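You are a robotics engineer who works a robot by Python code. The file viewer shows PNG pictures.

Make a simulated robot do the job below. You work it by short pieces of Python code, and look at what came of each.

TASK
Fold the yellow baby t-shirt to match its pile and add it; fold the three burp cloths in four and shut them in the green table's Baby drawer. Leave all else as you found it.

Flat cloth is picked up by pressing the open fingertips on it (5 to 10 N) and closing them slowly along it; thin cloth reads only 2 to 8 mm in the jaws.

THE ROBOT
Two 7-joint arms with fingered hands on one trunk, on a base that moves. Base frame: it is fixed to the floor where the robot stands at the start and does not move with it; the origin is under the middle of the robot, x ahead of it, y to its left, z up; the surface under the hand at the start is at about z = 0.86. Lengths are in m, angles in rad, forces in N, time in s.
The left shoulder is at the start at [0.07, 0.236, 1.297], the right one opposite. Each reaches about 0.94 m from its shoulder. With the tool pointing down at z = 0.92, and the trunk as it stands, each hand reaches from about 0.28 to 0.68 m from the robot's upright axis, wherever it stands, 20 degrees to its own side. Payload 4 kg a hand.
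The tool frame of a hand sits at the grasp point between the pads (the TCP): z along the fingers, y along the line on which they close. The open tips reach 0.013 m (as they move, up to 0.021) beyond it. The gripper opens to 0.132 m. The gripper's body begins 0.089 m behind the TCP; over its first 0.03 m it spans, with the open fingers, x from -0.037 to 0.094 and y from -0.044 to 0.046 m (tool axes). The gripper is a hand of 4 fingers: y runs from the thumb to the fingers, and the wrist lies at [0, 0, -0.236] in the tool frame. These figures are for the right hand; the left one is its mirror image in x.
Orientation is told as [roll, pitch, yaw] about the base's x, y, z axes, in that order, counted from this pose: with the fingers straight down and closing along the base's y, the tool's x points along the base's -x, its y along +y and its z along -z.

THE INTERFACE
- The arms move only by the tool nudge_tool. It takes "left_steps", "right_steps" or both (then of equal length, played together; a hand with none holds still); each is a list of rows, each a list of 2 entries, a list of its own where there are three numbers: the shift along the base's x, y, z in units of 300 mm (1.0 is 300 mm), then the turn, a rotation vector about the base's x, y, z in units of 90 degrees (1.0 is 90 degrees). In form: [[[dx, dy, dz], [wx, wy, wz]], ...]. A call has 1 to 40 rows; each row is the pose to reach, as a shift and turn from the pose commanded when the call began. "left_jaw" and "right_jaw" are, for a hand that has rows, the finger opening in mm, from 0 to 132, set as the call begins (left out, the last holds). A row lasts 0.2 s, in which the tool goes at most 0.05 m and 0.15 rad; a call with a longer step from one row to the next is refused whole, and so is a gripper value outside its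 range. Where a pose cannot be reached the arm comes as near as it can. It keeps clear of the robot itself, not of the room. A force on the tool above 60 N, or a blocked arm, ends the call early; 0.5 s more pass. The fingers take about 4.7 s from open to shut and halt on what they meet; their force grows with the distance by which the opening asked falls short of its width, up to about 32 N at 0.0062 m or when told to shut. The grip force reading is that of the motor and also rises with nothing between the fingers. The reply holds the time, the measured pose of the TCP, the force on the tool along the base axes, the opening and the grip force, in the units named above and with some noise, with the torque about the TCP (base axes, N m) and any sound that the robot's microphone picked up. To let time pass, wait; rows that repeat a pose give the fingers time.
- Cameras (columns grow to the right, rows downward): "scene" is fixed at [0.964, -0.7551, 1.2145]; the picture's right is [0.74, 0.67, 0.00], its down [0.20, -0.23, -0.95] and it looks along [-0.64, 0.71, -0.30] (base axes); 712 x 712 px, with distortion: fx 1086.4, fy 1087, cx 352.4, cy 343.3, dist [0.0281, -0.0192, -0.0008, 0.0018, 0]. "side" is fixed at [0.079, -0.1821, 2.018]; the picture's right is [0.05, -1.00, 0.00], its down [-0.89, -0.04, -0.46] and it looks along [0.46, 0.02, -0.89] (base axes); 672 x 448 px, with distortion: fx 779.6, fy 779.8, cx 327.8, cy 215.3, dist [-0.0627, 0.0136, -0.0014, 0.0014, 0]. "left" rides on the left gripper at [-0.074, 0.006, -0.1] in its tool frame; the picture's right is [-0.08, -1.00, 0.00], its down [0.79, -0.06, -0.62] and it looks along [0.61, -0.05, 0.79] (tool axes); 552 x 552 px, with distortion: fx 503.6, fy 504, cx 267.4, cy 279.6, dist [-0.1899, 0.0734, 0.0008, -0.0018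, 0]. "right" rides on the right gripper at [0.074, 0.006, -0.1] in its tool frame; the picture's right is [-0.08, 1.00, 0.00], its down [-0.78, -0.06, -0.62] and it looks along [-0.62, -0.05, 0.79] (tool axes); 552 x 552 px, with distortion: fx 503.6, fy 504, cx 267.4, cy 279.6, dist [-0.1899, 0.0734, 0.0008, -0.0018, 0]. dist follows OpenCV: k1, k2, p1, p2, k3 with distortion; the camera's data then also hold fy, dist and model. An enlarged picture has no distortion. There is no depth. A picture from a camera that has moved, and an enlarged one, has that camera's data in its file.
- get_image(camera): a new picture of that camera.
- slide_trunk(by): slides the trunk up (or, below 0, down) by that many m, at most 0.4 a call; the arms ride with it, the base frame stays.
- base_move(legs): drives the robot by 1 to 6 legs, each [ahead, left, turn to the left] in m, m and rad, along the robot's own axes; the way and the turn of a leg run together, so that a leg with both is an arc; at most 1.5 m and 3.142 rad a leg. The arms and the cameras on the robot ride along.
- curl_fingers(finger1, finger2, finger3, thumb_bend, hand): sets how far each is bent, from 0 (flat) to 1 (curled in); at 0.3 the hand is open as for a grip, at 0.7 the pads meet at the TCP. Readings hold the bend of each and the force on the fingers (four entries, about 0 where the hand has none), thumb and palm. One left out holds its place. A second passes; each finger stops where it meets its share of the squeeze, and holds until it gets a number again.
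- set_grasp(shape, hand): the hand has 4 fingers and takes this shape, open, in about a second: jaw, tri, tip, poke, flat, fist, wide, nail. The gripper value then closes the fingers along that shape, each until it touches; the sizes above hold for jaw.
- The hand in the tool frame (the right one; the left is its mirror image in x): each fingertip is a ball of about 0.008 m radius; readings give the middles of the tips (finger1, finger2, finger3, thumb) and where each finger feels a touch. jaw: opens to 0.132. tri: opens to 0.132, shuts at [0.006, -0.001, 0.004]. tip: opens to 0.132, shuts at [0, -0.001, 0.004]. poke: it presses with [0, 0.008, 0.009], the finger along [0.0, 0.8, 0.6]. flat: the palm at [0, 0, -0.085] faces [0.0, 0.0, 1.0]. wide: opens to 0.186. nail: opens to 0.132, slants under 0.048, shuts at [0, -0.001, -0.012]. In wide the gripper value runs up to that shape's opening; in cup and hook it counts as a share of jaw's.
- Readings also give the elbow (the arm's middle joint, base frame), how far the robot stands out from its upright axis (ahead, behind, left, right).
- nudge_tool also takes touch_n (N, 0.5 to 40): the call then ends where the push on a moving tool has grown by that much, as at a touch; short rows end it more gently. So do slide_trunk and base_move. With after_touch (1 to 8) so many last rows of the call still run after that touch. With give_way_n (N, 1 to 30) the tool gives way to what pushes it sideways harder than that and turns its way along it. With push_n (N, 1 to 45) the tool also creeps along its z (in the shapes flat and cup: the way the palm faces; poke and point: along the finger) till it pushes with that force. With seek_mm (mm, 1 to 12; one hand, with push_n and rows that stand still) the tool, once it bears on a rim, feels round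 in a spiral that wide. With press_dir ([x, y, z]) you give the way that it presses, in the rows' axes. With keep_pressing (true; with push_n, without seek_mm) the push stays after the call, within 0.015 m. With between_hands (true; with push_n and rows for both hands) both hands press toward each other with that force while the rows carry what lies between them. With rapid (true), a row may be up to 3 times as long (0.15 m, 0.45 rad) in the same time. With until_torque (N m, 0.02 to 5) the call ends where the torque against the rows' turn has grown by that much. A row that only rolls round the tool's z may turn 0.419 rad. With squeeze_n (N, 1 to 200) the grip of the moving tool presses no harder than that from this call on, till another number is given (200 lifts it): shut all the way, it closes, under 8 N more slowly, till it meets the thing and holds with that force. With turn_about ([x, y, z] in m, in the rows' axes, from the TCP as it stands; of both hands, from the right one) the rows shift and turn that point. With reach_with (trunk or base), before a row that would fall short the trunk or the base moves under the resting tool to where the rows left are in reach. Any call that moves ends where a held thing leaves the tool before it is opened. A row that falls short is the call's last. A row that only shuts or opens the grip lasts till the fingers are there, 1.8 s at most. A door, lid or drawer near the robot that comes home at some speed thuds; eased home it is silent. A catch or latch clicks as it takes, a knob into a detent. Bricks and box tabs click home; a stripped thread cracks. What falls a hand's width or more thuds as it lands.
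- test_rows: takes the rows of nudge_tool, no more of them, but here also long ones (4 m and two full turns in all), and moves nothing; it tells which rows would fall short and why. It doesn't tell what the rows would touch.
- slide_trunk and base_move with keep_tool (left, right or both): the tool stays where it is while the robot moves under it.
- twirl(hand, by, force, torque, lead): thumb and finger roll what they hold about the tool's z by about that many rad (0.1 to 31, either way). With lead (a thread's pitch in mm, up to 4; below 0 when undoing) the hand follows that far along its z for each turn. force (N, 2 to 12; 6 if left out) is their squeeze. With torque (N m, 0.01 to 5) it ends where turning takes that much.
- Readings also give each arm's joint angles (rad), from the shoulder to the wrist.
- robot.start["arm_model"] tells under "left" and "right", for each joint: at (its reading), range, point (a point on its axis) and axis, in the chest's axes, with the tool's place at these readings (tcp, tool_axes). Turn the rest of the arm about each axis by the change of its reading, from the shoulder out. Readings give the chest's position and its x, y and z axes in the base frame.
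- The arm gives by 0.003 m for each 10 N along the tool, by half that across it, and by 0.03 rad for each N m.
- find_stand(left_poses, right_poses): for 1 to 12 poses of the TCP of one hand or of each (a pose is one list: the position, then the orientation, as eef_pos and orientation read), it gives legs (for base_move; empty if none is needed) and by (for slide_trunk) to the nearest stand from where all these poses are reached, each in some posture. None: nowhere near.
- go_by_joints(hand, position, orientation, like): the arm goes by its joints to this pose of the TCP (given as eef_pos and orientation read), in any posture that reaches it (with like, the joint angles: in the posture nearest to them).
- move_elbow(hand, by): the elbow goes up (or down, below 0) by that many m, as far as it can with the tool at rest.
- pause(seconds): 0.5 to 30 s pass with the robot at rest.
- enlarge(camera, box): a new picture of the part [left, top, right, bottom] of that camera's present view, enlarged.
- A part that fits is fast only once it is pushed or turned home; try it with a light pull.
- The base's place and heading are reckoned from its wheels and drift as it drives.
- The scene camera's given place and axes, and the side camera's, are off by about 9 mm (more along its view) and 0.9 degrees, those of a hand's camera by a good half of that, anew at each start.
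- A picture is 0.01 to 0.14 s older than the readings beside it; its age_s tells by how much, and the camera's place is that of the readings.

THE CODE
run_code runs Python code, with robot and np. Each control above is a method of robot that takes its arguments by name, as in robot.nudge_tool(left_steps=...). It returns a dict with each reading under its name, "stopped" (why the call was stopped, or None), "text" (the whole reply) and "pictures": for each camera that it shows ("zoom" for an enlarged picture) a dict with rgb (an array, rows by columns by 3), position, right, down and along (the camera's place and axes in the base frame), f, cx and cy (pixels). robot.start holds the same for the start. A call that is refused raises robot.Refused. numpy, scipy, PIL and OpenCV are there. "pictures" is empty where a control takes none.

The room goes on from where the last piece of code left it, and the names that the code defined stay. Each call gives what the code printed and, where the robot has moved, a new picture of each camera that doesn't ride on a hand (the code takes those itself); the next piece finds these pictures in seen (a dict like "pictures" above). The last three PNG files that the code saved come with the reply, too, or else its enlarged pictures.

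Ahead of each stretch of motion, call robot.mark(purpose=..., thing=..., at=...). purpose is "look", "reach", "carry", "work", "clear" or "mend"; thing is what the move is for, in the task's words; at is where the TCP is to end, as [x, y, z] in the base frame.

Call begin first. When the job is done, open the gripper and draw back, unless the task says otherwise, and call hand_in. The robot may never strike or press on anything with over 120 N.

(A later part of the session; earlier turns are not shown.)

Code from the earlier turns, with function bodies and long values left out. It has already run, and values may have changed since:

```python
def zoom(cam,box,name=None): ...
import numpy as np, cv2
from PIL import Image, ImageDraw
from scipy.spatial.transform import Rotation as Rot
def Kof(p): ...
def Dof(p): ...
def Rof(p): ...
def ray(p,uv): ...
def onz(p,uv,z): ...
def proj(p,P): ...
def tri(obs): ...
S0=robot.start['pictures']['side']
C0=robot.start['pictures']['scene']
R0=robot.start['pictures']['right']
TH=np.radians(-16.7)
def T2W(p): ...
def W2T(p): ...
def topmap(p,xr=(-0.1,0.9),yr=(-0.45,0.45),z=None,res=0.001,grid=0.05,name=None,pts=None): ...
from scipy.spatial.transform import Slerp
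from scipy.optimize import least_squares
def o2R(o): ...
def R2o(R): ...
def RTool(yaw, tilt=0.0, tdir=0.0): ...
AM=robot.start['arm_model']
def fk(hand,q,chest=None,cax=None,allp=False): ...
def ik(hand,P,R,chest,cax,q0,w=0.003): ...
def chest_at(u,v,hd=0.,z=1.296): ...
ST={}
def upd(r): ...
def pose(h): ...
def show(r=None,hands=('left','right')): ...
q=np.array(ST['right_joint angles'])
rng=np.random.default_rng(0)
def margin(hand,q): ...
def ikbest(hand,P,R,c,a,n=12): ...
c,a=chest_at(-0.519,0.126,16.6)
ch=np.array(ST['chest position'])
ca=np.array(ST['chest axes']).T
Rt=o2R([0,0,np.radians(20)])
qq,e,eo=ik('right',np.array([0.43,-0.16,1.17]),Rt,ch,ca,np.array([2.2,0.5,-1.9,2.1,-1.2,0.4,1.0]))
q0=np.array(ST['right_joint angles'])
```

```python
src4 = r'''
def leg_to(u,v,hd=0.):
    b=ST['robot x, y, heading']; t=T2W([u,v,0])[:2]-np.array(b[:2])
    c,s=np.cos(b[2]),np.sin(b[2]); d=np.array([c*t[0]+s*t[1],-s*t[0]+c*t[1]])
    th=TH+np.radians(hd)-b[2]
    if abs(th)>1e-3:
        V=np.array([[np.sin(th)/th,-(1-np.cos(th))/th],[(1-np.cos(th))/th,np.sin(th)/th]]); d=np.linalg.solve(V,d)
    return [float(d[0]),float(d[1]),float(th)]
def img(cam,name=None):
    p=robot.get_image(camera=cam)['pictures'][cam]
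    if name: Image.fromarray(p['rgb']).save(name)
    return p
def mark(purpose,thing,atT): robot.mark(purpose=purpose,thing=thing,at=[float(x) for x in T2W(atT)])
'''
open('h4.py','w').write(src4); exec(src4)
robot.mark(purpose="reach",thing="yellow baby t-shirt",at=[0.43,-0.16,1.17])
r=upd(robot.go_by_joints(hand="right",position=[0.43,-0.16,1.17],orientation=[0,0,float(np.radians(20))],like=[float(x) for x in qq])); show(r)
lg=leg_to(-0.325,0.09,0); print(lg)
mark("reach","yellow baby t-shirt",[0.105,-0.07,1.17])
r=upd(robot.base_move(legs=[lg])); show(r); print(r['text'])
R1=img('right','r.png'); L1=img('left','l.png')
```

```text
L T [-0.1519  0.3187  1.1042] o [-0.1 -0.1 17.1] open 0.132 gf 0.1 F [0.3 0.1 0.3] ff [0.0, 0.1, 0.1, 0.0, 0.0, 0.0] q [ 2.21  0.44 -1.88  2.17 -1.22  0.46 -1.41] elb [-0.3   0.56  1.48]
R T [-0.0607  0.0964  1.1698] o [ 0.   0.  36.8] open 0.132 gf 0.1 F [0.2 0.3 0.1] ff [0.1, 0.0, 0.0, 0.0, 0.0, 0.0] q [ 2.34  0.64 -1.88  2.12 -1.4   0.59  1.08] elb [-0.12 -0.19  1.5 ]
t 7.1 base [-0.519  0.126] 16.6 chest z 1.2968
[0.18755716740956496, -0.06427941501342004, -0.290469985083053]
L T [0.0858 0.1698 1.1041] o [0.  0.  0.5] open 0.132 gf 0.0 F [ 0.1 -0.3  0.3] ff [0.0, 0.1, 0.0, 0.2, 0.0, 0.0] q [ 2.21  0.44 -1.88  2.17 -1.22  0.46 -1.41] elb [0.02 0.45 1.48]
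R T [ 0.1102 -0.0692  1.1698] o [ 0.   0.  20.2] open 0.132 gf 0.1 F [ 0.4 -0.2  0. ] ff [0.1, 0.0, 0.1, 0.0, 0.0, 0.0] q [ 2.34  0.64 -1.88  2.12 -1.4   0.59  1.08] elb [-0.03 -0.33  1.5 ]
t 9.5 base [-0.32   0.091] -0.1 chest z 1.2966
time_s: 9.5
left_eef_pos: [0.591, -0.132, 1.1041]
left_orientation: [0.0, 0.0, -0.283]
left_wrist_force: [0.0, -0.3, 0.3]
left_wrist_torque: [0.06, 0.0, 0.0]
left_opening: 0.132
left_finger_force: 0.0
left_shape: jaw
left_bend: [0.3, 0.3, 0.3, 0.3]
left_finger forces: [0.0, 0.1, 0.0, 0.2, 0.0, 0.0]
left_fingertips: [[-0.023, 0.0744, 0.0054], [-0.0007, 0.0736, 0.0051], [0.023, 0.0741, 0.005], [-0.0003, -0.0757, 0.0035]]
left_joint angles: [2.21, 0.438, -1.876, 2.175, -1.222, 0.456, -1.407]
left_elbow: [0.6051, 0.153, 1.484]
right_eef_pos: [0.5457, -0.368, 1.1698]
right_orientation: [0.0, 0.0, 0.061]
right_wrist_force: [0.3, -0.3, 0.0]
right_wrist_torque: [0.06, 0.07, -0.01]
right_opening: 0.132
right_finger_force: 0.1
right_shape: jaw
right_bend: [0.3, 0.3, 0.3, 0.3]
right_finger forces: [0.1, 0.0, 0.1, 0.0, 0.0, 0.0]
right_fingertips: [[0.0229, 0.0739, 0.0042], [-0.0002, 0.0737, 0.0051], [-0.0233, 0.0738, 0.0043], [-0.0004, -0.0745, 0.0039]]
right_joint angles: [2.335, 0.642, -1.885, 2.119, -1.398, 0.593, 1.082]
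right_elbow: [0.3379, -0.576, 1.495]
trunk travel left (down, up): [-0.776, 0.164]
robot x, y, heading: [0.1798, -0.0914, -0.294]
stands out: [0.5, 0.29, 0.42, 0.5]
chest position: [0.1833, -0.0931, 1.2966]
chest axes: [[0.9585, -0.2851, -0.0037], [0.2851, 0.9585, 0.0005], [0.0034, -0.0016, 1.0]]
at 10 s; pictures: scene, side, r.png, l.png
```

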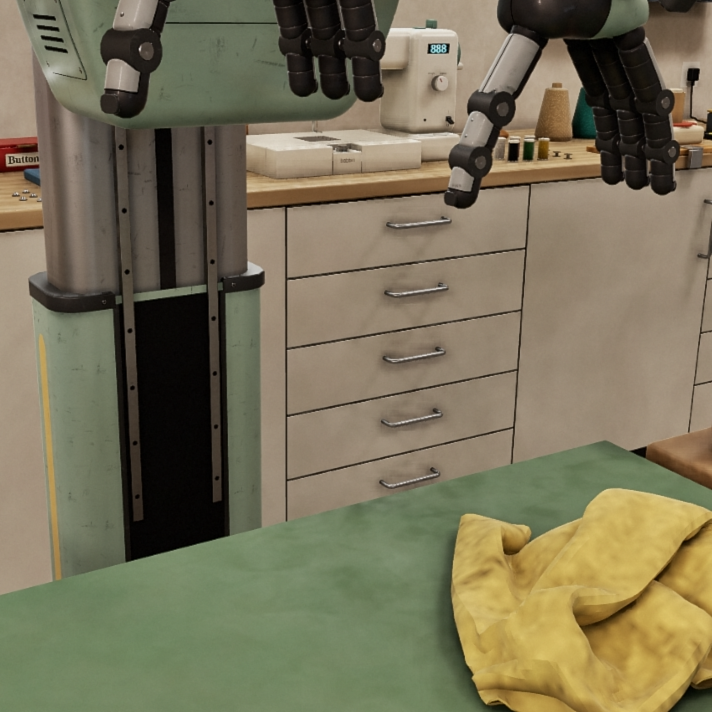

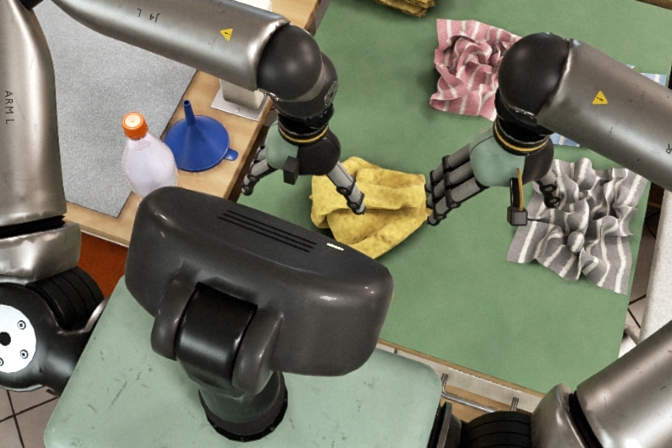

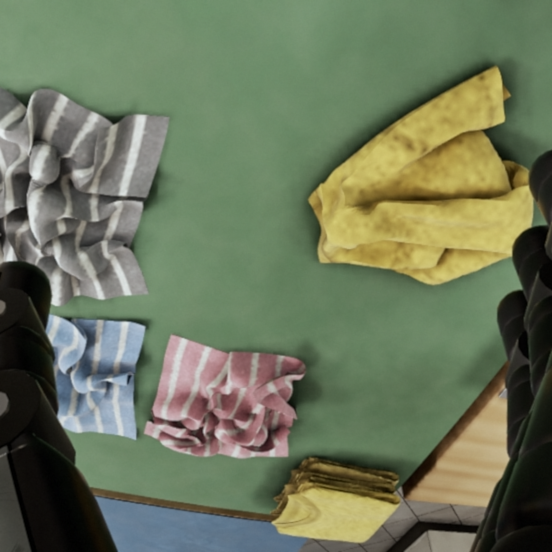

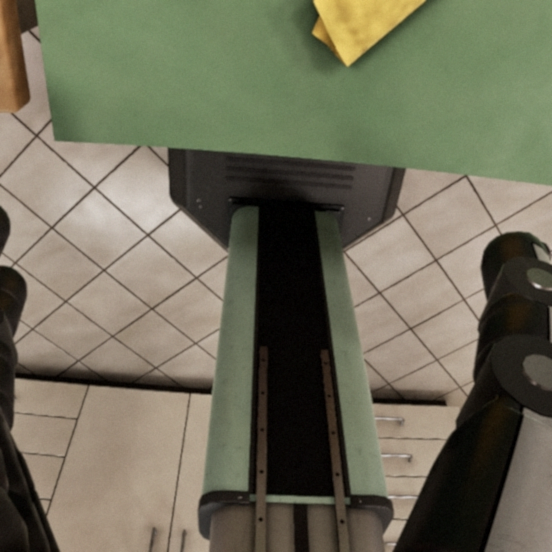

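```python
def zoomr(cam,box,name=None,rot=True):
    p=zoom(cam,box)
    if name: Image.fromarray(p['rgb'][::-1,::-1] if rot else p['rgb']).save(name)
    return p
zp=zoomr('right',[262,420,412,552],'z1.png')
zs=zoomr('right',[300,55,545,300],'z2.png')
zl=zoom('left',[290,0,440,100],'z3.png')
```

```text
at 10 s; pictures: z1.png, z2.png, z3.png
```

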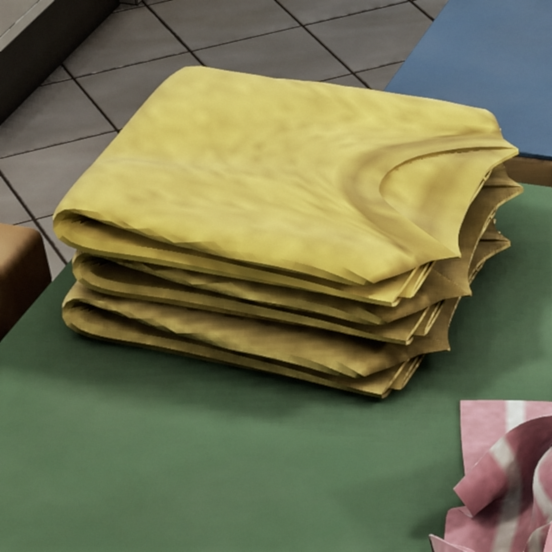

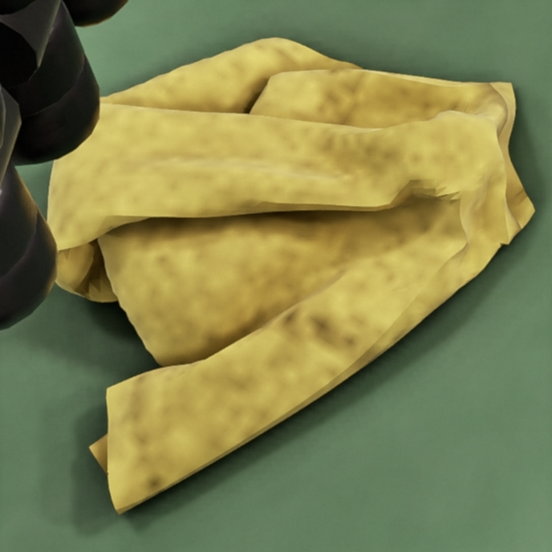

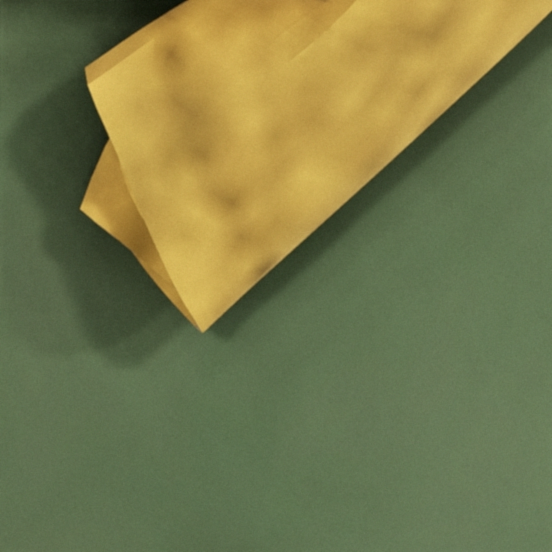

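```python
zp1=zoomr('right',[262,450,342,530],'z1.png')
zp2=zoomr('right',[330,450,410,530],'z2.png')
zs3=zoom('side',[350,0,462,75])
def rr(p,uv): return [p['rgb'].shape[1]-1-uv[0],p['rgb'].shape[0]-1-uv[1]]
X,res=tri([(zp,rr(zp,[385,399])),(zs3,[419,105])]); print(W2T(X),res)
X,res=tri([(zp,rr(zp,[450,351])),(zs3,[506,36])]); print(W2T(X),res)
X,res=tri([(zp,rr(zp,[461,401])),(zs3,[517,113])]); print('pink corner',W2T(X),res)
for z in (0.855,0.86): print(z,np.round(W2T(onz(zp,[rr(zp,a) for a in ([385,399],[85,337],[62,315])],z)),3))
for z in (0.91,0.92,0.93): print(z,np.round(W2T(onz(zp,[rr(zp,a) for a in ([372,283],[57,210],[188,67],[490,110],[519,150],[460,257])],z)),3).tolist())
```

```text
[0.63924816 0.14713611 0.86456478] [np.float64(0.004506917080712778), np.float64(0.004506917080712823)]
[0.66858696 0.12751708 0.87294237] [np.float64(0.004059629635031218), np.float64(0.004059629635031067)]
pink corner [0.64527694 0.11599283 0.8656071 ] [np.float64(0.004311809675952865), np.float64(0.004311809675952824)]
0.855 [[0.658 0.15  0.855]
 [0.669 0.294 0.855]
 [0.683 0.311 0.855]]
0.86 [[0.651 0.147 0.86 ]
 [0.661 0.289 0.86 ]
 [0.675 0.307 0.86 ]]
0.91 [[0.652, 0.15, 0.91], [0.672, 0.296, 0.91], [0.812, 0.295, 0.91], [0.808, 0.147, 0.91], [0.775, 0.124, 0.91], [0.681, 0.122, 0.91]]
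0.92 [[0.635, 0.143, 0.92], [0.655, 0.285, 0.92], [0.79, 0.285, 0.92], [0.787, 0.14, 0.92], [0.755, 0.118, 0.92], [0.663, 0.116, 0.92]]
0.93 [[0.618, 0.136, 0.93], [0.637, 0.275, 0.93], [0.769, 0.274, 0.93], [0.765, 0.134, 0.93], [0.734, 0.112, 0.93], [0.645, 0.11, 0.93]]
at 10 s; pictures: z1.png, z2.png
```

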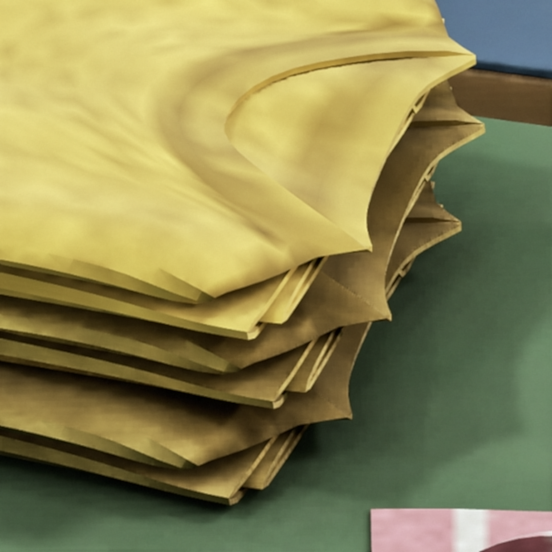

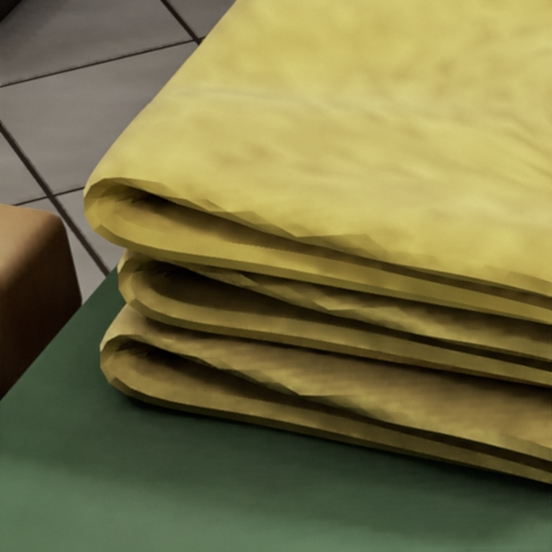

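```python
def enh(p,name,rot=False):
    im=p['rgb'][::-1,::-1] if rot else p['rgb']
    lab=cv2.cvtColor(np.ascontiguousarray(im),cv2.COLOR_RGB2LAB)
    lab[...,0]=cv2.createCLAHE(3.0,(3,3)).apply(lab[...,0])
    im=cv2.cvtColor(lab,cv2.COLOR_LAB2RGB)
    im=cv2.resize(im,None,fx=1.5,fy=1.5,interpolation=cv2.INTER_CUBIC)
    Image.fromarray(im).save(name)
za=zoom('right',[300,165,410,275]); enh(za,'z1.png',True)
zb=zoom('scene',[450,570,600,712]); enh(zb,'z2.png')
zc=zoom('scene',[570,560,712,712]); enh(zc,'z3.png')
```

```text
at 10 s; pictures: z1.png, z2.png, z3.png
```

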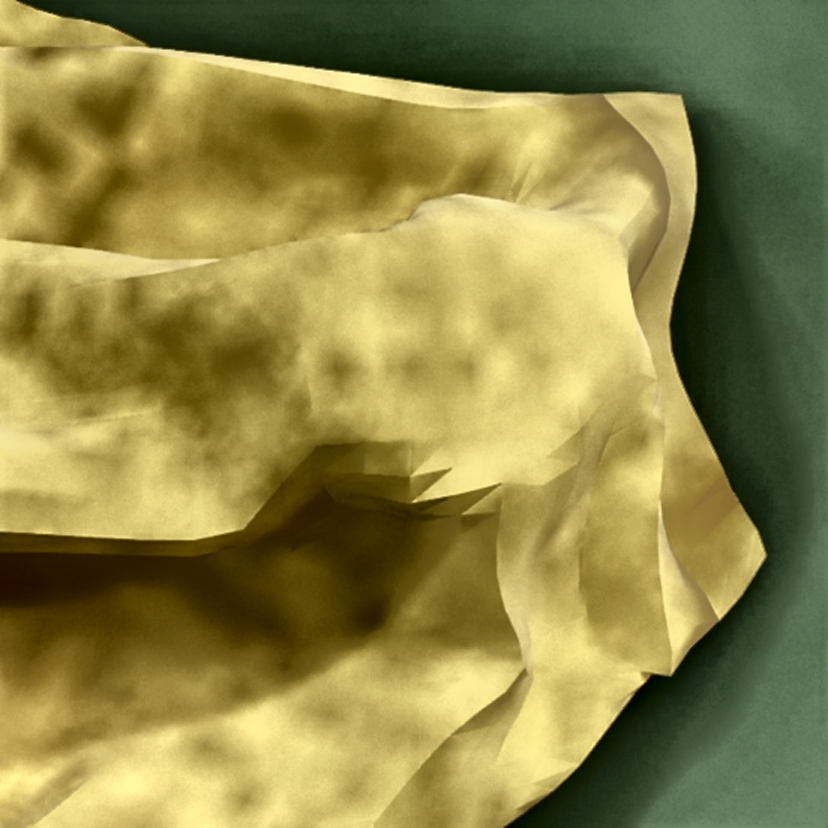

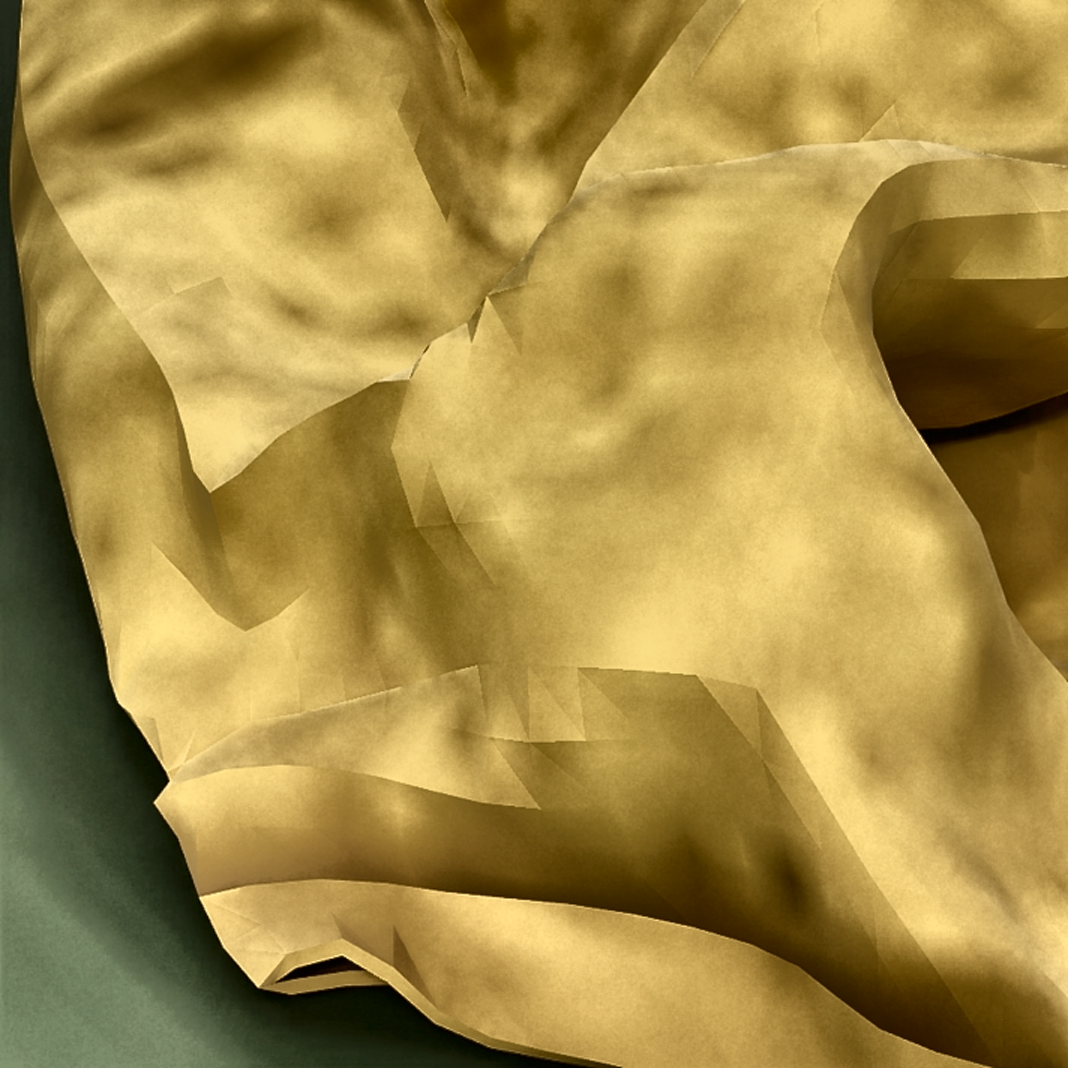

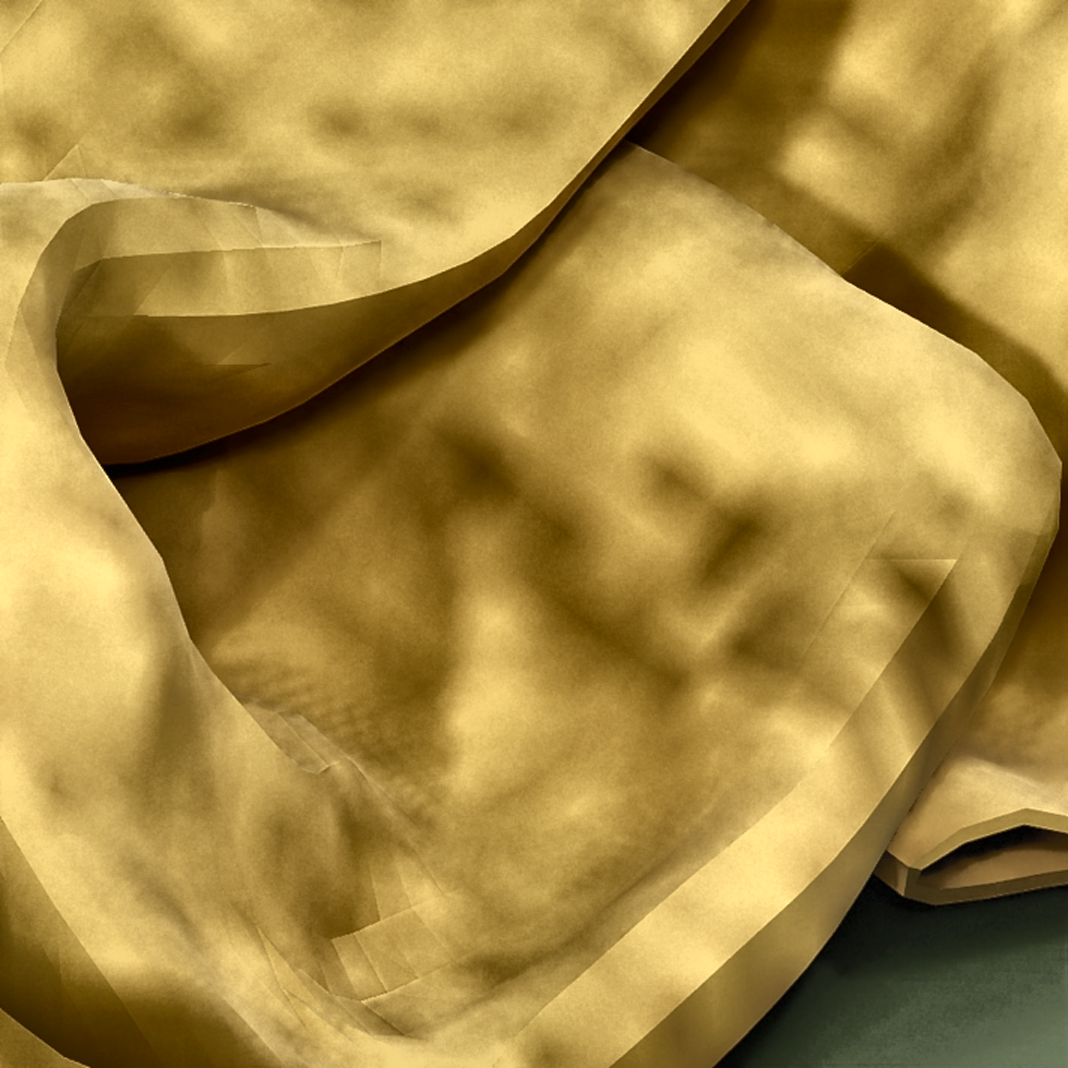

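```python
S1=img('side'); C1=img('scene')
def green(p):
    im=p['rgb'].astype(np.float32); return (im[...,1]-im[...,0])/(im.sum(-1)+30)
obs={
'S0':(S0,'side',None,dict(cuff=(340,276),N1=(431,210),N2=(424,175),pinkNR=(515,130),pinkFL=(437,19),blueNL=(531,139),greyFL=(527,162),tNL=(204,279),tNR=(604,413),pinkFR=(544,48))),
'S1':(S1,'side',None,dict(greyNL=(507,259))),
'R1':(R1,'right',None,dict(cuff=(497,66),N1=(308,200),N2=(318,261),pinkNR=(171,335),blueNL=(146,324),greyNL=(169,116),greyFL=(148,294),pinkFR=(144,434),pinkFL=(287,456))),
'L1':(L1,'left',None,dict(cuff=(348,67),tNL=(54,140))),
'R0':(R0,'right',None,dict(greyNL=(241,303),greyFL=(216,447),blueNL=(212,474),pinkNR=(239,477),N1=(388,365),N2=(395,415))),
'C0':(C0,'scene',None,dict(tNL=(607,441),N1=(487,704)))}
def crops(items,name,half=10,sc=6,cols=8):
    tiles=[]
    for p,uv,lab in items:
        M=np.array([[sc,0,-sc*(uv[0]-half)],[0,sc,-sc*(uv[1]-half)]],float)
        t=cv2.warpAffine(p['rgb'],M,(2*half*sc,2*half*sc),flags=cv2.INTER_CUBIC)
        cv2.circle(t,(half*sc,half*sc),2,(255,0,0),-1); cv2.putText(t,lab,(2,12),cv2.FONT_HERSHEY_SIMPLEX,0.4,(0,255,255),1)
        tiles.append(t)
    while len(tiles)%cols: tiles.append(tiles[0]*0)
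    Image.fromarray(np.vstack([np.hstack(tiles[i:i+cols]) for i in range(0,len(tiles),cols)])).save(name)
crops([(o[0],uv,k+' '+n) for k,o in obs.items() for n,uv in o[3].items()],'c.png')
```

```text
at 10 s; pictures: c.png
```

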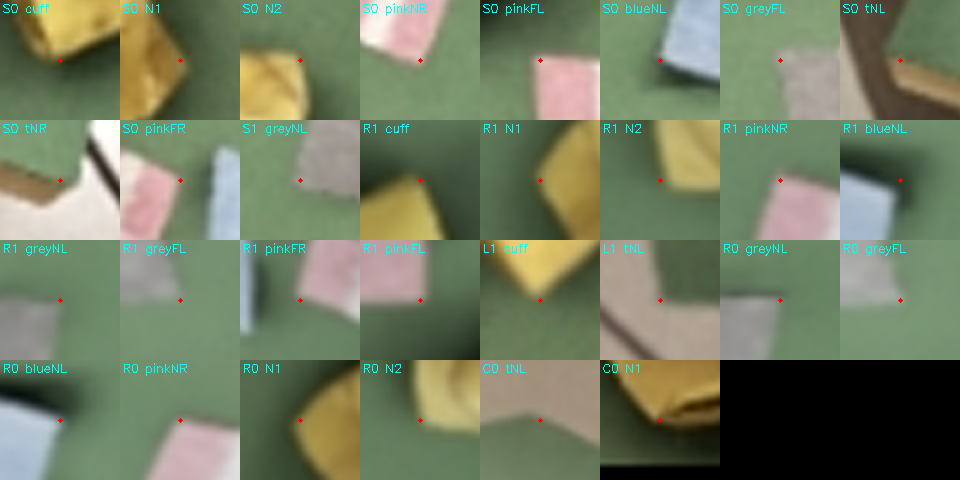

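```python
obs['S0'][3].update(cuff=(338.5,276.3),N1=(432,210.5),N2=(424.5,174),pinkNR=(515.5,130.5),pinkFL=(436,18.5),blueNL=(531,140.5),greyFL=(526.5,160),tNL=(204,278.5),pinkFR=(544.5,48)); obs['S0'][3].pop('tNR')
obs['S1'][3].update(greyNL=(506.5,260.5))
obs['R1'][3].update(cuff=(497,65.7),N1=(307.5,200),N2=(319,262.3),pinkNR=(170.8,334.5),blueNL=(145.5,325.5),greyNL=(169,116),greyFL=(148,293.7),pinkFR=(143.8,434),pinkFL=(288,456.3))
obs['L1'][3].update(cuff=(348,66.5),tNL=(54,140.3))
obs['R0'][3].update(greyNL=(241,302.5),greyFL=(216,447.7),blueNL=(212.3,474),pinkNR=(239,477),N1=(387.3,365.5),N2=(395.5,415.8))
obs['C0'][3].update(tNL=(605,440),N1=(487,705))
def tipsW(st,h):
    return np.array(st[h+'_eef_pos'])+np.array(st[h+'_fingertips'])@o2R(st[h+'_orientation']).T
st1=dict(ST)
it=[]
for p,st,lab in ((C0,robot.start,'C0'),(C1,st1,'C1'),(S0,robot.start,'S0'),(S1,st1,'S1')):
    for h in('left','right'):
        for i,uv in enumerate(proj(p,tipsW(st,h))):
            if 0<uv[0]<p['rgb'].shape[1] and 0<uv[1]<p['rgb'].shape[0]: it.append((p,uv,'%s%s%d'%(lab,h[0],i))); print(it[-1][2],np.round(uv,1))
crops(it,'c.png',half=30,sc=2)
```

```text
C0l0 [573.8 124.6]
C0l1 [552.7 122.6]
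C0l2 [531.6 120.8]
C0l3 [458.9 135.3]
C0r0 [141.2 267. ]
C0r1 [164.1 274.7]
C0r2 [188.3 279.9]
C1l0 [670.2 175.5]
C1l1 [644.6 170.9]
C1l2 [620.  166.4]
C1l3 [471.8 188.2]
C1r0 [308.6  84.9]
C1r1 [339.7  88.6]
C1r2 [372.6  89.2]
C1r3 [136.8 106.6]
S0l0 [ 78.9 291.9]
S0l1 [ 76.3 308.3]
S0l2 [ 72.4 326.1]
S0l3 [193.2 313.4]
S0r0 [465.8 332.2]
S0r1 [465.4 315.8]
S0r2 [464.9 299.1]
S0r3 [578.1 320.4]
S1l0 [264.4 160.9]
S1l1 [259.  174.1]
S1l2 [252.3 188.3]
S1l3 [363.1 205.3]
S1r0 [438.  220.9]
S1r1 [436.6 204.6]
S1r2 [435.2 188.1]
S1r3 [555.2 202.8]
at 10 s; pictures: c.png
```

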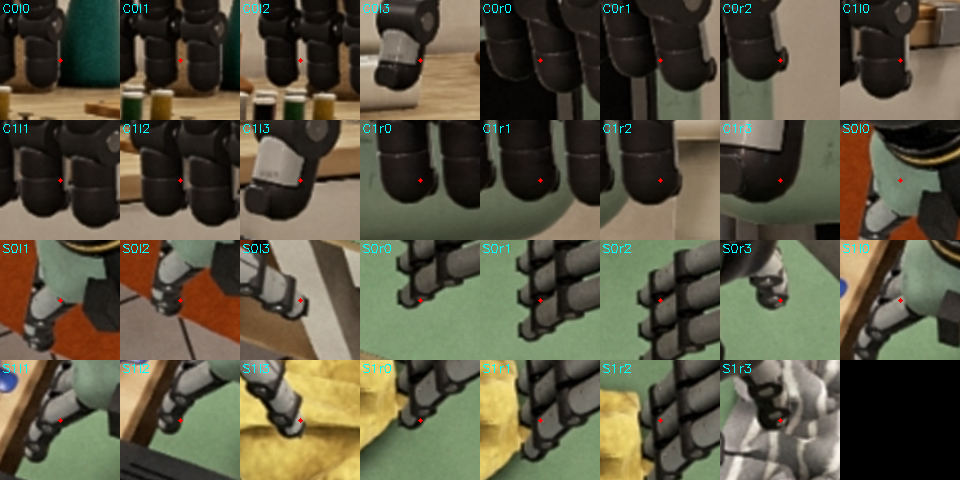

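```python
tipobs=[(C0,'scene',tipsW(robot.start,'left')[0],(565,129)),(C0,'scene',tipsW(robot.start,'left')[3],(448,141)),
(C1,'scene',tipsW(st1,'left')[0],(662,184)),(C1,'scene',tipsW(st1,'left')[3],(459,196)),
(C1,'scene',tipsW(st1,'right')[0],(302,84)),(C1,'scene',tipsW(st1,'right')[2],(366.5,88)),(C1,'scene',tipsW(st1,'right')[3],(123.5,103)),
(C0,'scene',tipsW(robot.start,'right')[1],(151,273)),
(S0,'side',tipsW(robot.start,'left')[3],(191,316)),(S0,'side',tipsW(robot.start,'right')[1],(460,317)),(S0,'side',tipsW(robot.start,'right')[3],(575,319)),
(S1,'side',tipsW(st1,'left')[3],(359.5,208)),(S1,'side',tipsW(st1,'right')[1],(431.5,205.5))]
src5=r'''
CAL={c:np.zeros(6) for c in('side','scene','left','right')}
def corr(p,cam,x=None):
    x=CAL[cam] if x is None else x
    R=Rof(p); q=dict(p)
    q['position']=np.array(p['position'])+x[:3]@R
    R2=Rot.from_rotvec(x[3:]).as_matrix()@R
    q['right'],q['down'],q['along']=R2
    return q
'''
open('h5.py','w').write(src5); exec(src5)
names=sorted({n for o in obs.values() for n in o[3]}); cams=['side','scene','left','right']
X0=np.array([onz(*[(o[0],o[3][n]) for o in obs.values() if n in o[3]][0],0.86)[0] for n in names])
flat=['pinkNR','greyNL','tNL']
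def resid(x):
    cal={c:x[6*i:6*i+6] for i,c in enumerate(cams)}; zt=x[24]; X=x[25:].reshape(-1,3); r=[]
    for c in cams:
        s=1 if c in('side','scene') else 0.55
        r+=list(cal[c][:3]/(0.006*s))+list(cal[c][3:]/(np.radians(0.55)*s))
    r.append((zt-0.86)/0.005)
    for k,o in obs.items():
        p=corr(o[0],o[1],cal[o[1]])
        for n,uv in o[3].items():
            r+=list((proj(p,X[names.index(n)])[0]-uv)/(0.8 if o[1]=='side' else 2.0))
    for p,c,P,uv in tipobs: r+=list((proj(corr(p,c,cal[c]),P)[0]-uv)/(5. if c=='scene' else 3.))
    for n in flat: r.append((X[names.index(n),2]-zt-(0 if n=='tNL' else 0.002))/0.0015)
    return np.array(r)
s=least_squares(resid,np.r_[np.zeros(24),0.86,X0.ravel()],x_scale=0.01)
for i,c in enumerate(cams): CAL[c]=s.x[6*i:6*i+6]; print(c,np.round(CAL[c][:3]*1000,1),np.round(np.degrees(CAL[c][3:]),2))
print('zt',s.x[24],'rms',np.sqrt(np.mean(s.fun**2)))
for n,X in zip(names,s.x[25:].reshape(-1,3)): print(n,np.round(W2T(X),4))
ZT=float(s.x[24])
print(W2T(onz(corr(S0,'side'),[[204,278.5],[607.5,411],[331,0]],ZT)))
topmap(corr(R1,'right'),xr=(0.03,0.36),yr=(-0.04,0.29),res=0.0004,z=ZT+0.015,name='m1.png')
topmap(corr(zoom('side',[300,150,440,285]),'side'),xr=(0.03,0.36),yr=(-0.04,0.29),res=0.0004,z=ZT+0.015,name='m2.png');
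```

```text
side [ 0.6 -0.2 -2.1] [-0.11 -0.26 -0.2 ]
scene [4.  0.  0.2] [-0.08 -0.36  0.87]
left [0.2 0.3 1. ] [ 0.04 -0.05  0.04]
right [-0.7 -1.7 -3.9] [-0.17  0.08 -0.13]
zt 0.8574307478657328 rms 0.39538022211311247
N1 [0.2456 0.0065 0.8587]
N2 [0.3095 0.0391 0.8609]
blueNL [ 0.4342 -0.1203  0.8684]
cuff [0.078  0.1158 0.8662]
greyFL [ 0.3988 -0.1226  0.8579]
greyNL [ 0.198  -0.1325  0.8594]
pinkFL [0.6552 0.1137 0.8595]
pinkFR [ 0.6477 -0.0999  0.8669]
pinkNR [ 0.4514 -0.09    0.8592]
tNL [0.0061 0.3217 0.8575]
[[ 0.00577413  0.32120811  0.85743075]
 [ 0.00640579 -0.33547383  0.85743075]
 [ 0.63396219  0.32203977  0.85743075]]
at 10 s; pictures: m1.png, m2.png
```

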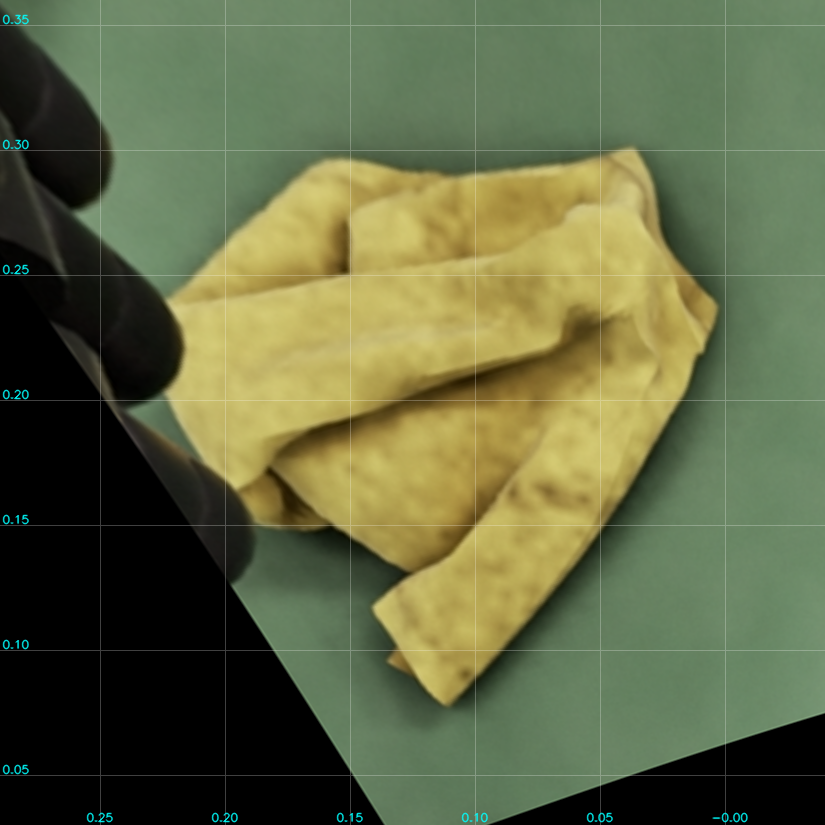

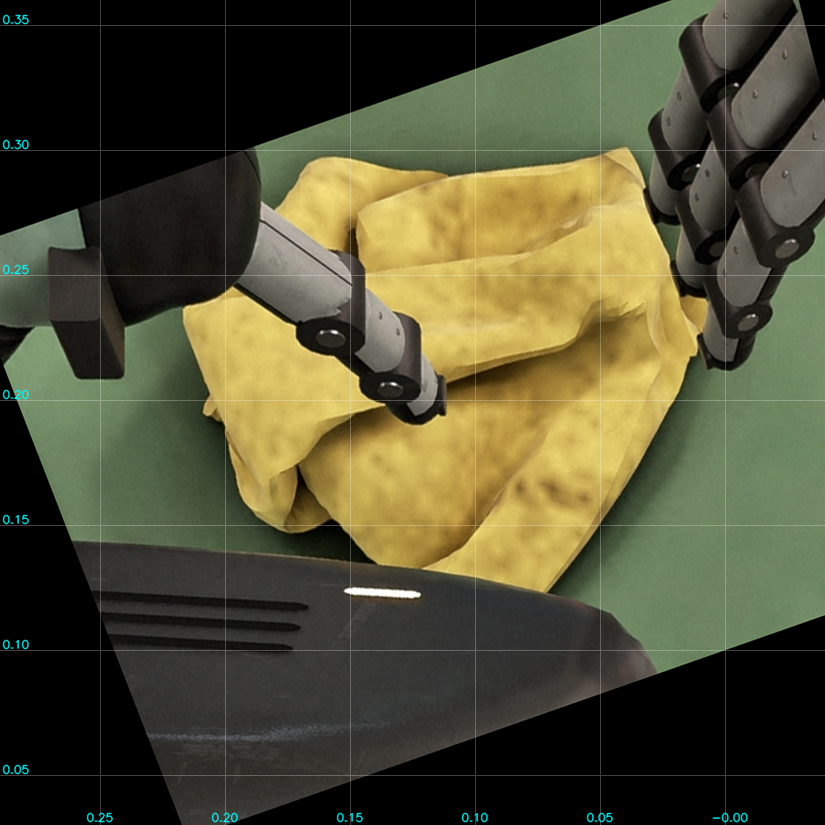

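```python
src6=r'''
import matplotlib; matplotlib.use('Agg')
'''
try:
    exec(src6); HAVEMPL=True
except Exception as e: print(e); HAVEMPL=False
def sweep(views,xr,yr,zs,res=0.001,win=11):
    sc=[]
    for z in zs:
        ims=[]
        for p in views:
            im=topmap(p,xr,yr,z,res,grid=None).astype(np.float32); valid=im.sum(-1)>60
            g=np.log(im.sum(-1)+20); g=cv2.GaussianBlur(g,(0,0),0.8)-cv2.GaussianBlur(g,(0,0),5)
            ims.append((g,valid))
        tot=0;n=0
        for i in range(len(ims)):
            for j in range(i+1,len(ims)):
                a,b=ims[i][0],ims[j][0]; bl=lambda x:cv2.GaussianBlur(x,(0,0),win/2)
                ncc=bl(a*b)/np.sqrt(bl(a*a)*bl(b*b)+1e-9); v=(ims[i][1]&ims[j][1])
                tot=tot+ncc*v; n=n+v
        sc.append(tot/np.maximum(n,1))
    sc=np.array(sc); return np.array(zs)[sc.argmax(0)],sc.max(0)
def blurred(p,s):
    q=dict(p); q['rgb']=cv2.GaussianBlur(p['rgb'],(0,0),s); return q
vs=[corr(zoom('side',[300,150,440,285]),'side'),corr(zoom('right',[300,55,545,300]),'right'),blurred(corr(C1,'scene'),0.7)]
xr=(0.05,0.34);yr=(-0.02,0.25)
H,Q=sweep(vs,xr,yr,ZT+np.arange(0,0.075,0.0015))
def hshow(H,Q,p,xr,yr,name,hmax=0.07):
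    col=cv2.applyColorMap(np.clip((H-ZT)/hmax*255,0,255).astype(np.uint8),cv2.COLORMAP_JET)[...,::-1].copy()
    col[Q<0.45]=0
    base=topmap(p,xr,yr,ZT+0.015,0.001/3)
    col=cv2.resize(col,(base.shape[1],base.shape[0]),interpolation=cv2.INTER_NEAREST)
    im=cv2.addWeighted(base,0.65,col,0.35,0)
    for i in range(7,H.shape[0],15):
        for j in range(7,H.shape[1],15):
            if Q[i,j]>0.45: cv2.putText(im,'%d'%round((H[i,j]-ZT)*1000),(j*3-8,i*3+4),cv2.FONT_HERSHEY_SIMPLEX,0.45,(255,255,255),1,cv2.LINE_AA)
    Image.fromarray(im).save(name)
hshow(H,Q,vs[1],xr,yr,'h.png')
```

```text
No module named 'matplotlib'
at 10 s; pictures: h.png
```

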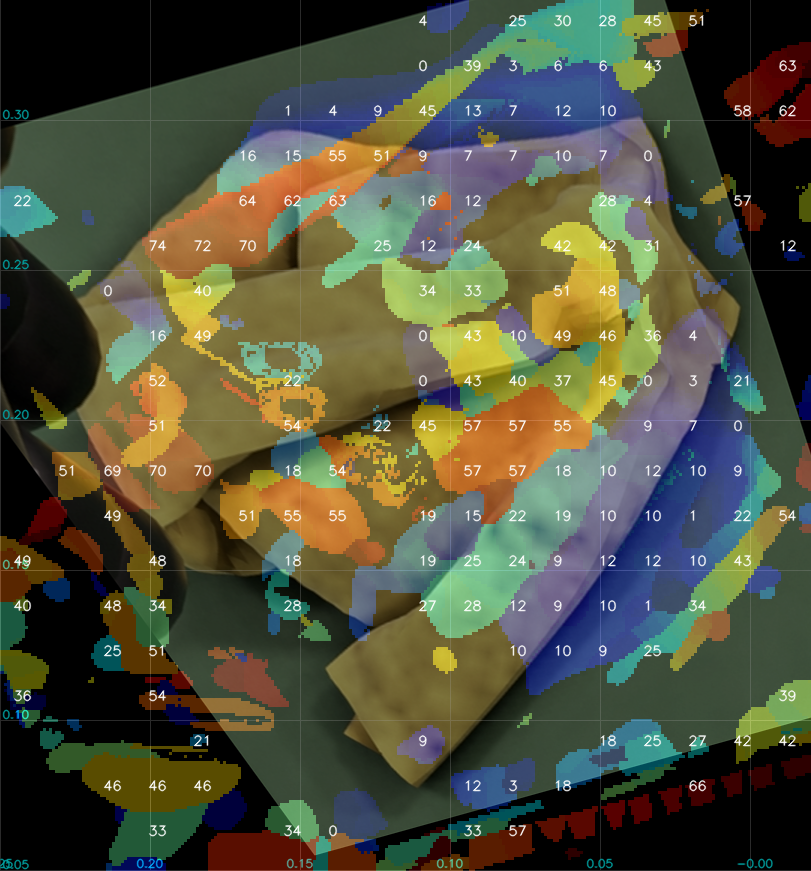

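```python
print('hem corner',[np.round(W2T(onz(corr(zc,'scene'),[[880/1.5,878/1.5],[905/1.5,897/1.5]],ZT+dz)),3).tolist() for dz in (0.002,0.008)])
# fast vectorised FK + damped IK
def fkJ(hand,q,c,a):
    m=AM[hand]; R=a.copy(); t=c.copy(); P=[];A=[]
    for i in range(7):
        ax=AXN[hand][i]; p=PTS[hand][i]
        P.append(R@p+t); A.append(R@ax)
        th=q[i]-m['at'][i]; K=KS[hand][i]; Ri=np.eye(3)+np.sin(th)*K+(1-np.cos(th))*K@K
        t=R@(p-Ri@p)+t; R=R@Ri
    X=R@np.array(m['tcp'])+t; Rt=R@TAX[hand]
    P=np.array(P);A=np.array(A)
    return X,Rt,np.vstack([np.cross(A,X-P).T,A.T]),P
AXN={h:[np.array(x)/np.linalg.norm(x) for x in AM[h]['axis']] for h in AM}; PTS={h:np.array(AM[h]['point']) for h in AM}
KS={h:[np.array([[0,-x[2],x[1]],[x[2],0,-x[0]],[-x[1],x[0],0]]) for x in AXN[h]] for h in AM}
TAX={h:Rot.from_matrix(np.array(AM[h]['tool_axes']).T).as_matrix() for h in AM}
RG={h:np.array(AM[h]['range']) for h in AM}
def ik2(hand,P,R,c,a,q0,it=60,mg=0.03,center=0.05):
    q=np.array(q0,float); lo=RG[hand][:,0]+mg; hi=RG[hand][:,1]-mg
    for k in range(it):
        X,Rt,J,pts=fkJ(hand,q,c,a)
        e=np.r_[P-X,0.3*cv2.Rodrigues(R@Rt.T)[0].ravel()]; J=J*np.array([1,1,1,.3,.3,.3])[:,None]
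        g=np.clip(np.maximum(0,lo+0.3-q)-np.maximum(0,q-hi+0.3),-1,1)*center*(5 if k<it-10 else 0)
        w=np.ones(7)
        for _ in range(3):
            Jw=J*w; Jp=Jw.T@np.linalg.inv(Jw@Jw.T+1e-4*np.eye(6)); dq=Jp@e+w*(g-Jp@(Jw@g))
            bad=((q+dq<lo)&(q<=lo+1e-6))|((q+dq>hi)&(q>=hi-1e-6))
            if not (bad&(w>0)).any(): break
            w[bad]=0
        n=np.abs(dq).max(); q=np.clip(q+dq*min(1,0.2/max(n,1e-9)),lo,hi)
        if n<1e-4: break
    X,Rt,J,pts=fkJ(hand,q,c,a)
    return q,np.linalg.norm(P-X),np.linalg.norm(cv2.Rodrigues(R@Rt.T)[0]),pts
qh=np.array([1.8,0.5,-1.9,1.8,-1.2,0.2,0.]); ql=np.array([0.6,0.0,-0.2,1.3,-0.2,-1.7,-1.])
for cz in (1.15,1.3,1.44):
    c,a=chest_at(-0.32,0.09,0,cz); print('chest',cz)
    for u in (0.02,0.1,0.18,0.26,0.32,0.38,0.44):
        s=''
        for v in (0.3,0.2,0.1,0,-0.1,-0.2,-0.3):
            t=''
            for q0,l in ((qh,'H'),(ql,'L')):
                qq,e,eo,pts=ik2('right',T2W([u,v,ZT+0.02]),RTool(70 if l=='H' else 0),c,a,q0)
                t+=(('H' if qq[2]<-1.0 else 'L')+'%2d'%(margin('right',qq).min()*100) if e<0.002 and eo<0.01 else ' - ')
            s+=' | '+t
        print(u,s)
```

```text
hem corner [[[0.288, 0.113, 0.859], [0.291, 0.112, 0.859]], [[0.294, 0.105, 0.865], [0.296, 0.105, 0.865]]]
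chest 1.15
0.02  |  -  -  | H26 -  | H32 -  | H12 -  | H 2 -  | H 2 -  |  -  - 
0.1  |  -  -  | H27 -  | H32 -  | H32 -  | H29 -  | H23 -  | H 7 - 
0.18  |  -  -  | H22 -  | H32 -  | H32 -  | H32 -  | H27 -  | H17 - 
0.26  |  -  -  | H 8 -  | H32 -  | H32 -  | H32 -  | H28 -  | H22 - 
0.32  |  -  -  |  -  -  | H23 -  | H32 -  | H31 -  | H27 -  | H22 - 
0.38  |  -  -  |  -  -  |  - L 6 | H11 -  | H22 -  | H20 -  | H 2 - 
0.44  |  -  -  |  -  -  |  -  -  |  - L18 |  - L23 |  - L24 |  -  - 
chest 1.3
0.02  |  - H 3 | H21 -  | H32 -  | H30 -  | H20 -  | H21 -  | H28 - 
0.1  |  -  -  | H24 -  | H32 -  | H32 -  | H32 -  | H33 -  | H33 - 
0.18  |  -  -  | H19L 8 | H32 -  | H32 -  | H34 -  | H36 -  | H37 - 
0.26  |  -  -  | H 2 -  | H32L11 | H33L 5 | H35L 3 | H37L 3 | H37L 4
0.32  |  -  -  |  -  -  | H18L12 | H33L15 | H36L12 | H38L12 | H34L16
0.38  |  -  -  |  -  -  |  - L 9 | H 2L23 | H28L28 | H27L28 |  - L35
0.44  |  -  -  |  -  -  |  -  -  |  -  -  |  -  -  |  -  -  |  -  - 
chest 1.44
0.02  |  - L 6 | H23L28 | H42L28 | H40L29 | H35L31 | H32L27 | H32L24
0.1  |  -  -  | H21L18 | H45L30 | H43L28 | H38L28 | H34L28 | H32L28
0.18  |  -  -  | H 9L10 | H39L24 | H44L32 | H41L30 | H37L30 | H33L32
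0.26  |  -  -  |  -  -  | H22L19 | H41L29 | H40L37 | H37L39 | H33L43
0.32  |  -  -  |  -  -  |  - L12 | H24L28 | H33L39 | H32L49 | H31L59
0.38  |  -  -  |  -  -  |  -  -  |  -  -  |  -  -  |  -  -  |  -  - 
0.44  |  -  -  |  -  -  |  -  -  |  -  -  |  -  -  |  -  -  |  -  -
at 10 s; pictures: none, as the robot has not moved
```

```python
src7=r'''
from scipy.interpolate import PchipInterpolator
def cmd(h):
    p,R=pose(h); F=np.array(ST[h+'_wrist_force'])
    if np.linalg.norm(F)>2.5:
        z=R[:,2]; Fa=(F@z)*z; p=p-Fa*0.0003-(F-Fa)*0.00015
    return p,R
def plan(W,v=0.04,w=0.13,ease=True,n=None):
    seq={}
    for h,wp in W.items():
        p,R=cmd(h); P=[p];Rs=[R]
        for x in wp:
            P.append(T2W(x[0]) if x[0] is not None else P[-1]); Rs.append(x[1] if x[1] is not None else Rs[-1])
        seq[h]=(np.array(P),Rot.from_matrix(np.array(Rs)))
    k=len(next(iter(seq.values()))[0])
    d=np.zeros(k-1)
    for h,(P,Rs) in seq.items():
        d=np.maximum(d,np.maximum(np.linalg.norm(np.diff(P,axis=0),axis=1)/v,(Rs[1:]*Rs[:-1].inv()).magnitude()/w))
    d=np.maximum(d,0.3); s=np.r_[0,np.cumsum(d)]
    N=n or max(1,int(np.ceil(s[-1]+(1.5 if ease else 0))))
    while True:
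        sp=np.ones(N)
        if ease and N>=4: sp[0]=0.55; sp[-1]=0.4; sp[-2]=0.8
        t=np.minimum(np.cumsum(sp)/sp.sum()*s[-1],s[-1]); out={}; ok=True
        for h,(P,Rs) in seq.items():
            Pp=T2W(PchipInterpolator(s,W2T(P),axis=0)(t)); Rp=Slerp(s,Rs)(t)
            PP=np.vstack([P[:1],Pp]); RR=Rot.concatenate([Rs[0],Rp])
            if np.linalg.norm(np.diff(PP,axis=0),axis=1).max()>0.049 or (RR[1:]*RR[:-1].inv()).magnitude().max()>0.147: ok=False
            out[h]=(P[0],Rs[0],Pp,Rp)
        if ok: break
        N+=1
    return out
def torows(o):
    p0,R0,P,R=o; rv=(R*R0.inv()).as_rotvec()
    for i in range(1,len(rv)):
        n=np.linalg.norm(rv[i])
        if n>2.5:
            alt=rv[i]*(n-2*np.pi)/n
            if np.linalg.norm(alt-rv[i-1])<np.linalg.norm(rv[i]-rv[i-1]): rv[i]=alt
    return [[[float(x) for x in (P[i]-p0)/0.3],[float(x) for x in rv[i]/(np.pi/2)]] for i in range(len(P))]
def go(L=None,R=None,v=0.04,w=0.13,lj=None,rj=None,hold=0,test=False,ease=True,n=None,quiet=False,**kw):
    W={}
    if L is not None: W['left']=L
    if R is not None: W['right']=R
    out=plan(W,v,w,ease,n); a={}
    for h,o in out.items():
        rows=torows(o); a[h+'_steps']=rows+[rows[-1]]*hold
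    N=len(a[h+'_steps'])
    if test:
        r=robot.test_rows(**{k:x[:40] for k,x in a.items()}); print(N,'rows:',r['text']); return r
    assert N<=40,N
    if lj is not None: a['left_jaw']=float(lj)
    if rj is not None: a['right_jaw']=float(rj)
    r=upd(robot.nudge_tool(**a,**kw)); LOG.append(r['text'])
    if not quiet: show(r,tuple(W))
    for h,o in out.items():
        e=np.linalg.norm(pose(h)[0]-o[2][-1])
        if e>0.006 and not quiet: print('  !! %s off by %.3f'%(h,e))
    return r
def extra(r):
    print('\n'.join(l for l in r['text'].split('\n') if not any(l.startswith(k) for k in('left_','right_','trunk','robot x','stands','chest','time_s'))))
def cimg(cam,name=None,rot=False):
    p=corr(img(cam),cam)
    if name: Image.fromarray(p['rgb'][::-1,::-1] if rot else p['rgb']).save(name)
    return p
def czoom(cam,box,name=None): return corr(zoom(cam,[int(b) for b in box],name),cam)
def tipsT(h): return W2T(tipsW(ST,h))
'''
open('h7.py','w').write(src7); LOG=[]; exec(src7)
mark("reach","yellow baby t-shirt",[0.158,0.060,0.945])
r=upd(robot.slide_trunk(by=-0.09)); show(r)
Lw=[([0.17,0.22,1.04],RTool(45)),([0.28,0.23,1.02],RTool(100))]
Rw=[([0.13,-0.03,1.03],RTool(-8)),([0.158,0.060,0.945],RTool(-37))]
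go(Lw,Rw,test=True)
```

```text
L T [0.0852 0.1703 1.015 ] o [-0.1 -0.1  0.5] open 0.132 gf 0.0 F [0.4 0.  0.3] ff [0.0, 0.0, 0.0, 0.1, 0.0, 0.0] q [ 2.21  0.44 -1.88  2.17 -1.22  0.46 -1.41] elb [0.02 0.45 1.4 ]
R T [ 0.1094 -0.0685  1.0803] o [ 0.  -0.1 20.2] open 0.132 gf 0.0 F [0.2 0.1 0.1] ff [0.0, 0.0, 0.0, 0.1, 0.0, 0.1] q [ 2.33  0.64 -1.88  2.12 -1.4   0.59  1.08] elb [-0.03 -0.33  1.4 ]
t 11.2 base [-0.32   0.091] -0.1 chest z 1.2074
15 rows: every row is in reach
left fingertips at the last pose, as now bent (base frame): [[0.723, -0.098, 1.015], [0.72, -0.121, 1.015], [0.717, -0.144, 1.015], [0.869, -0.139, 1.016]]
right fingertips at the last pose, as now bent (base frame): [[0.675, -0.196, 0.94], [0.689, -0.215, 0.939], [0.702, -0.233, 0.939], [0.568, -0.303, 0.941]]
at 11 s; pictures: scene, side
```

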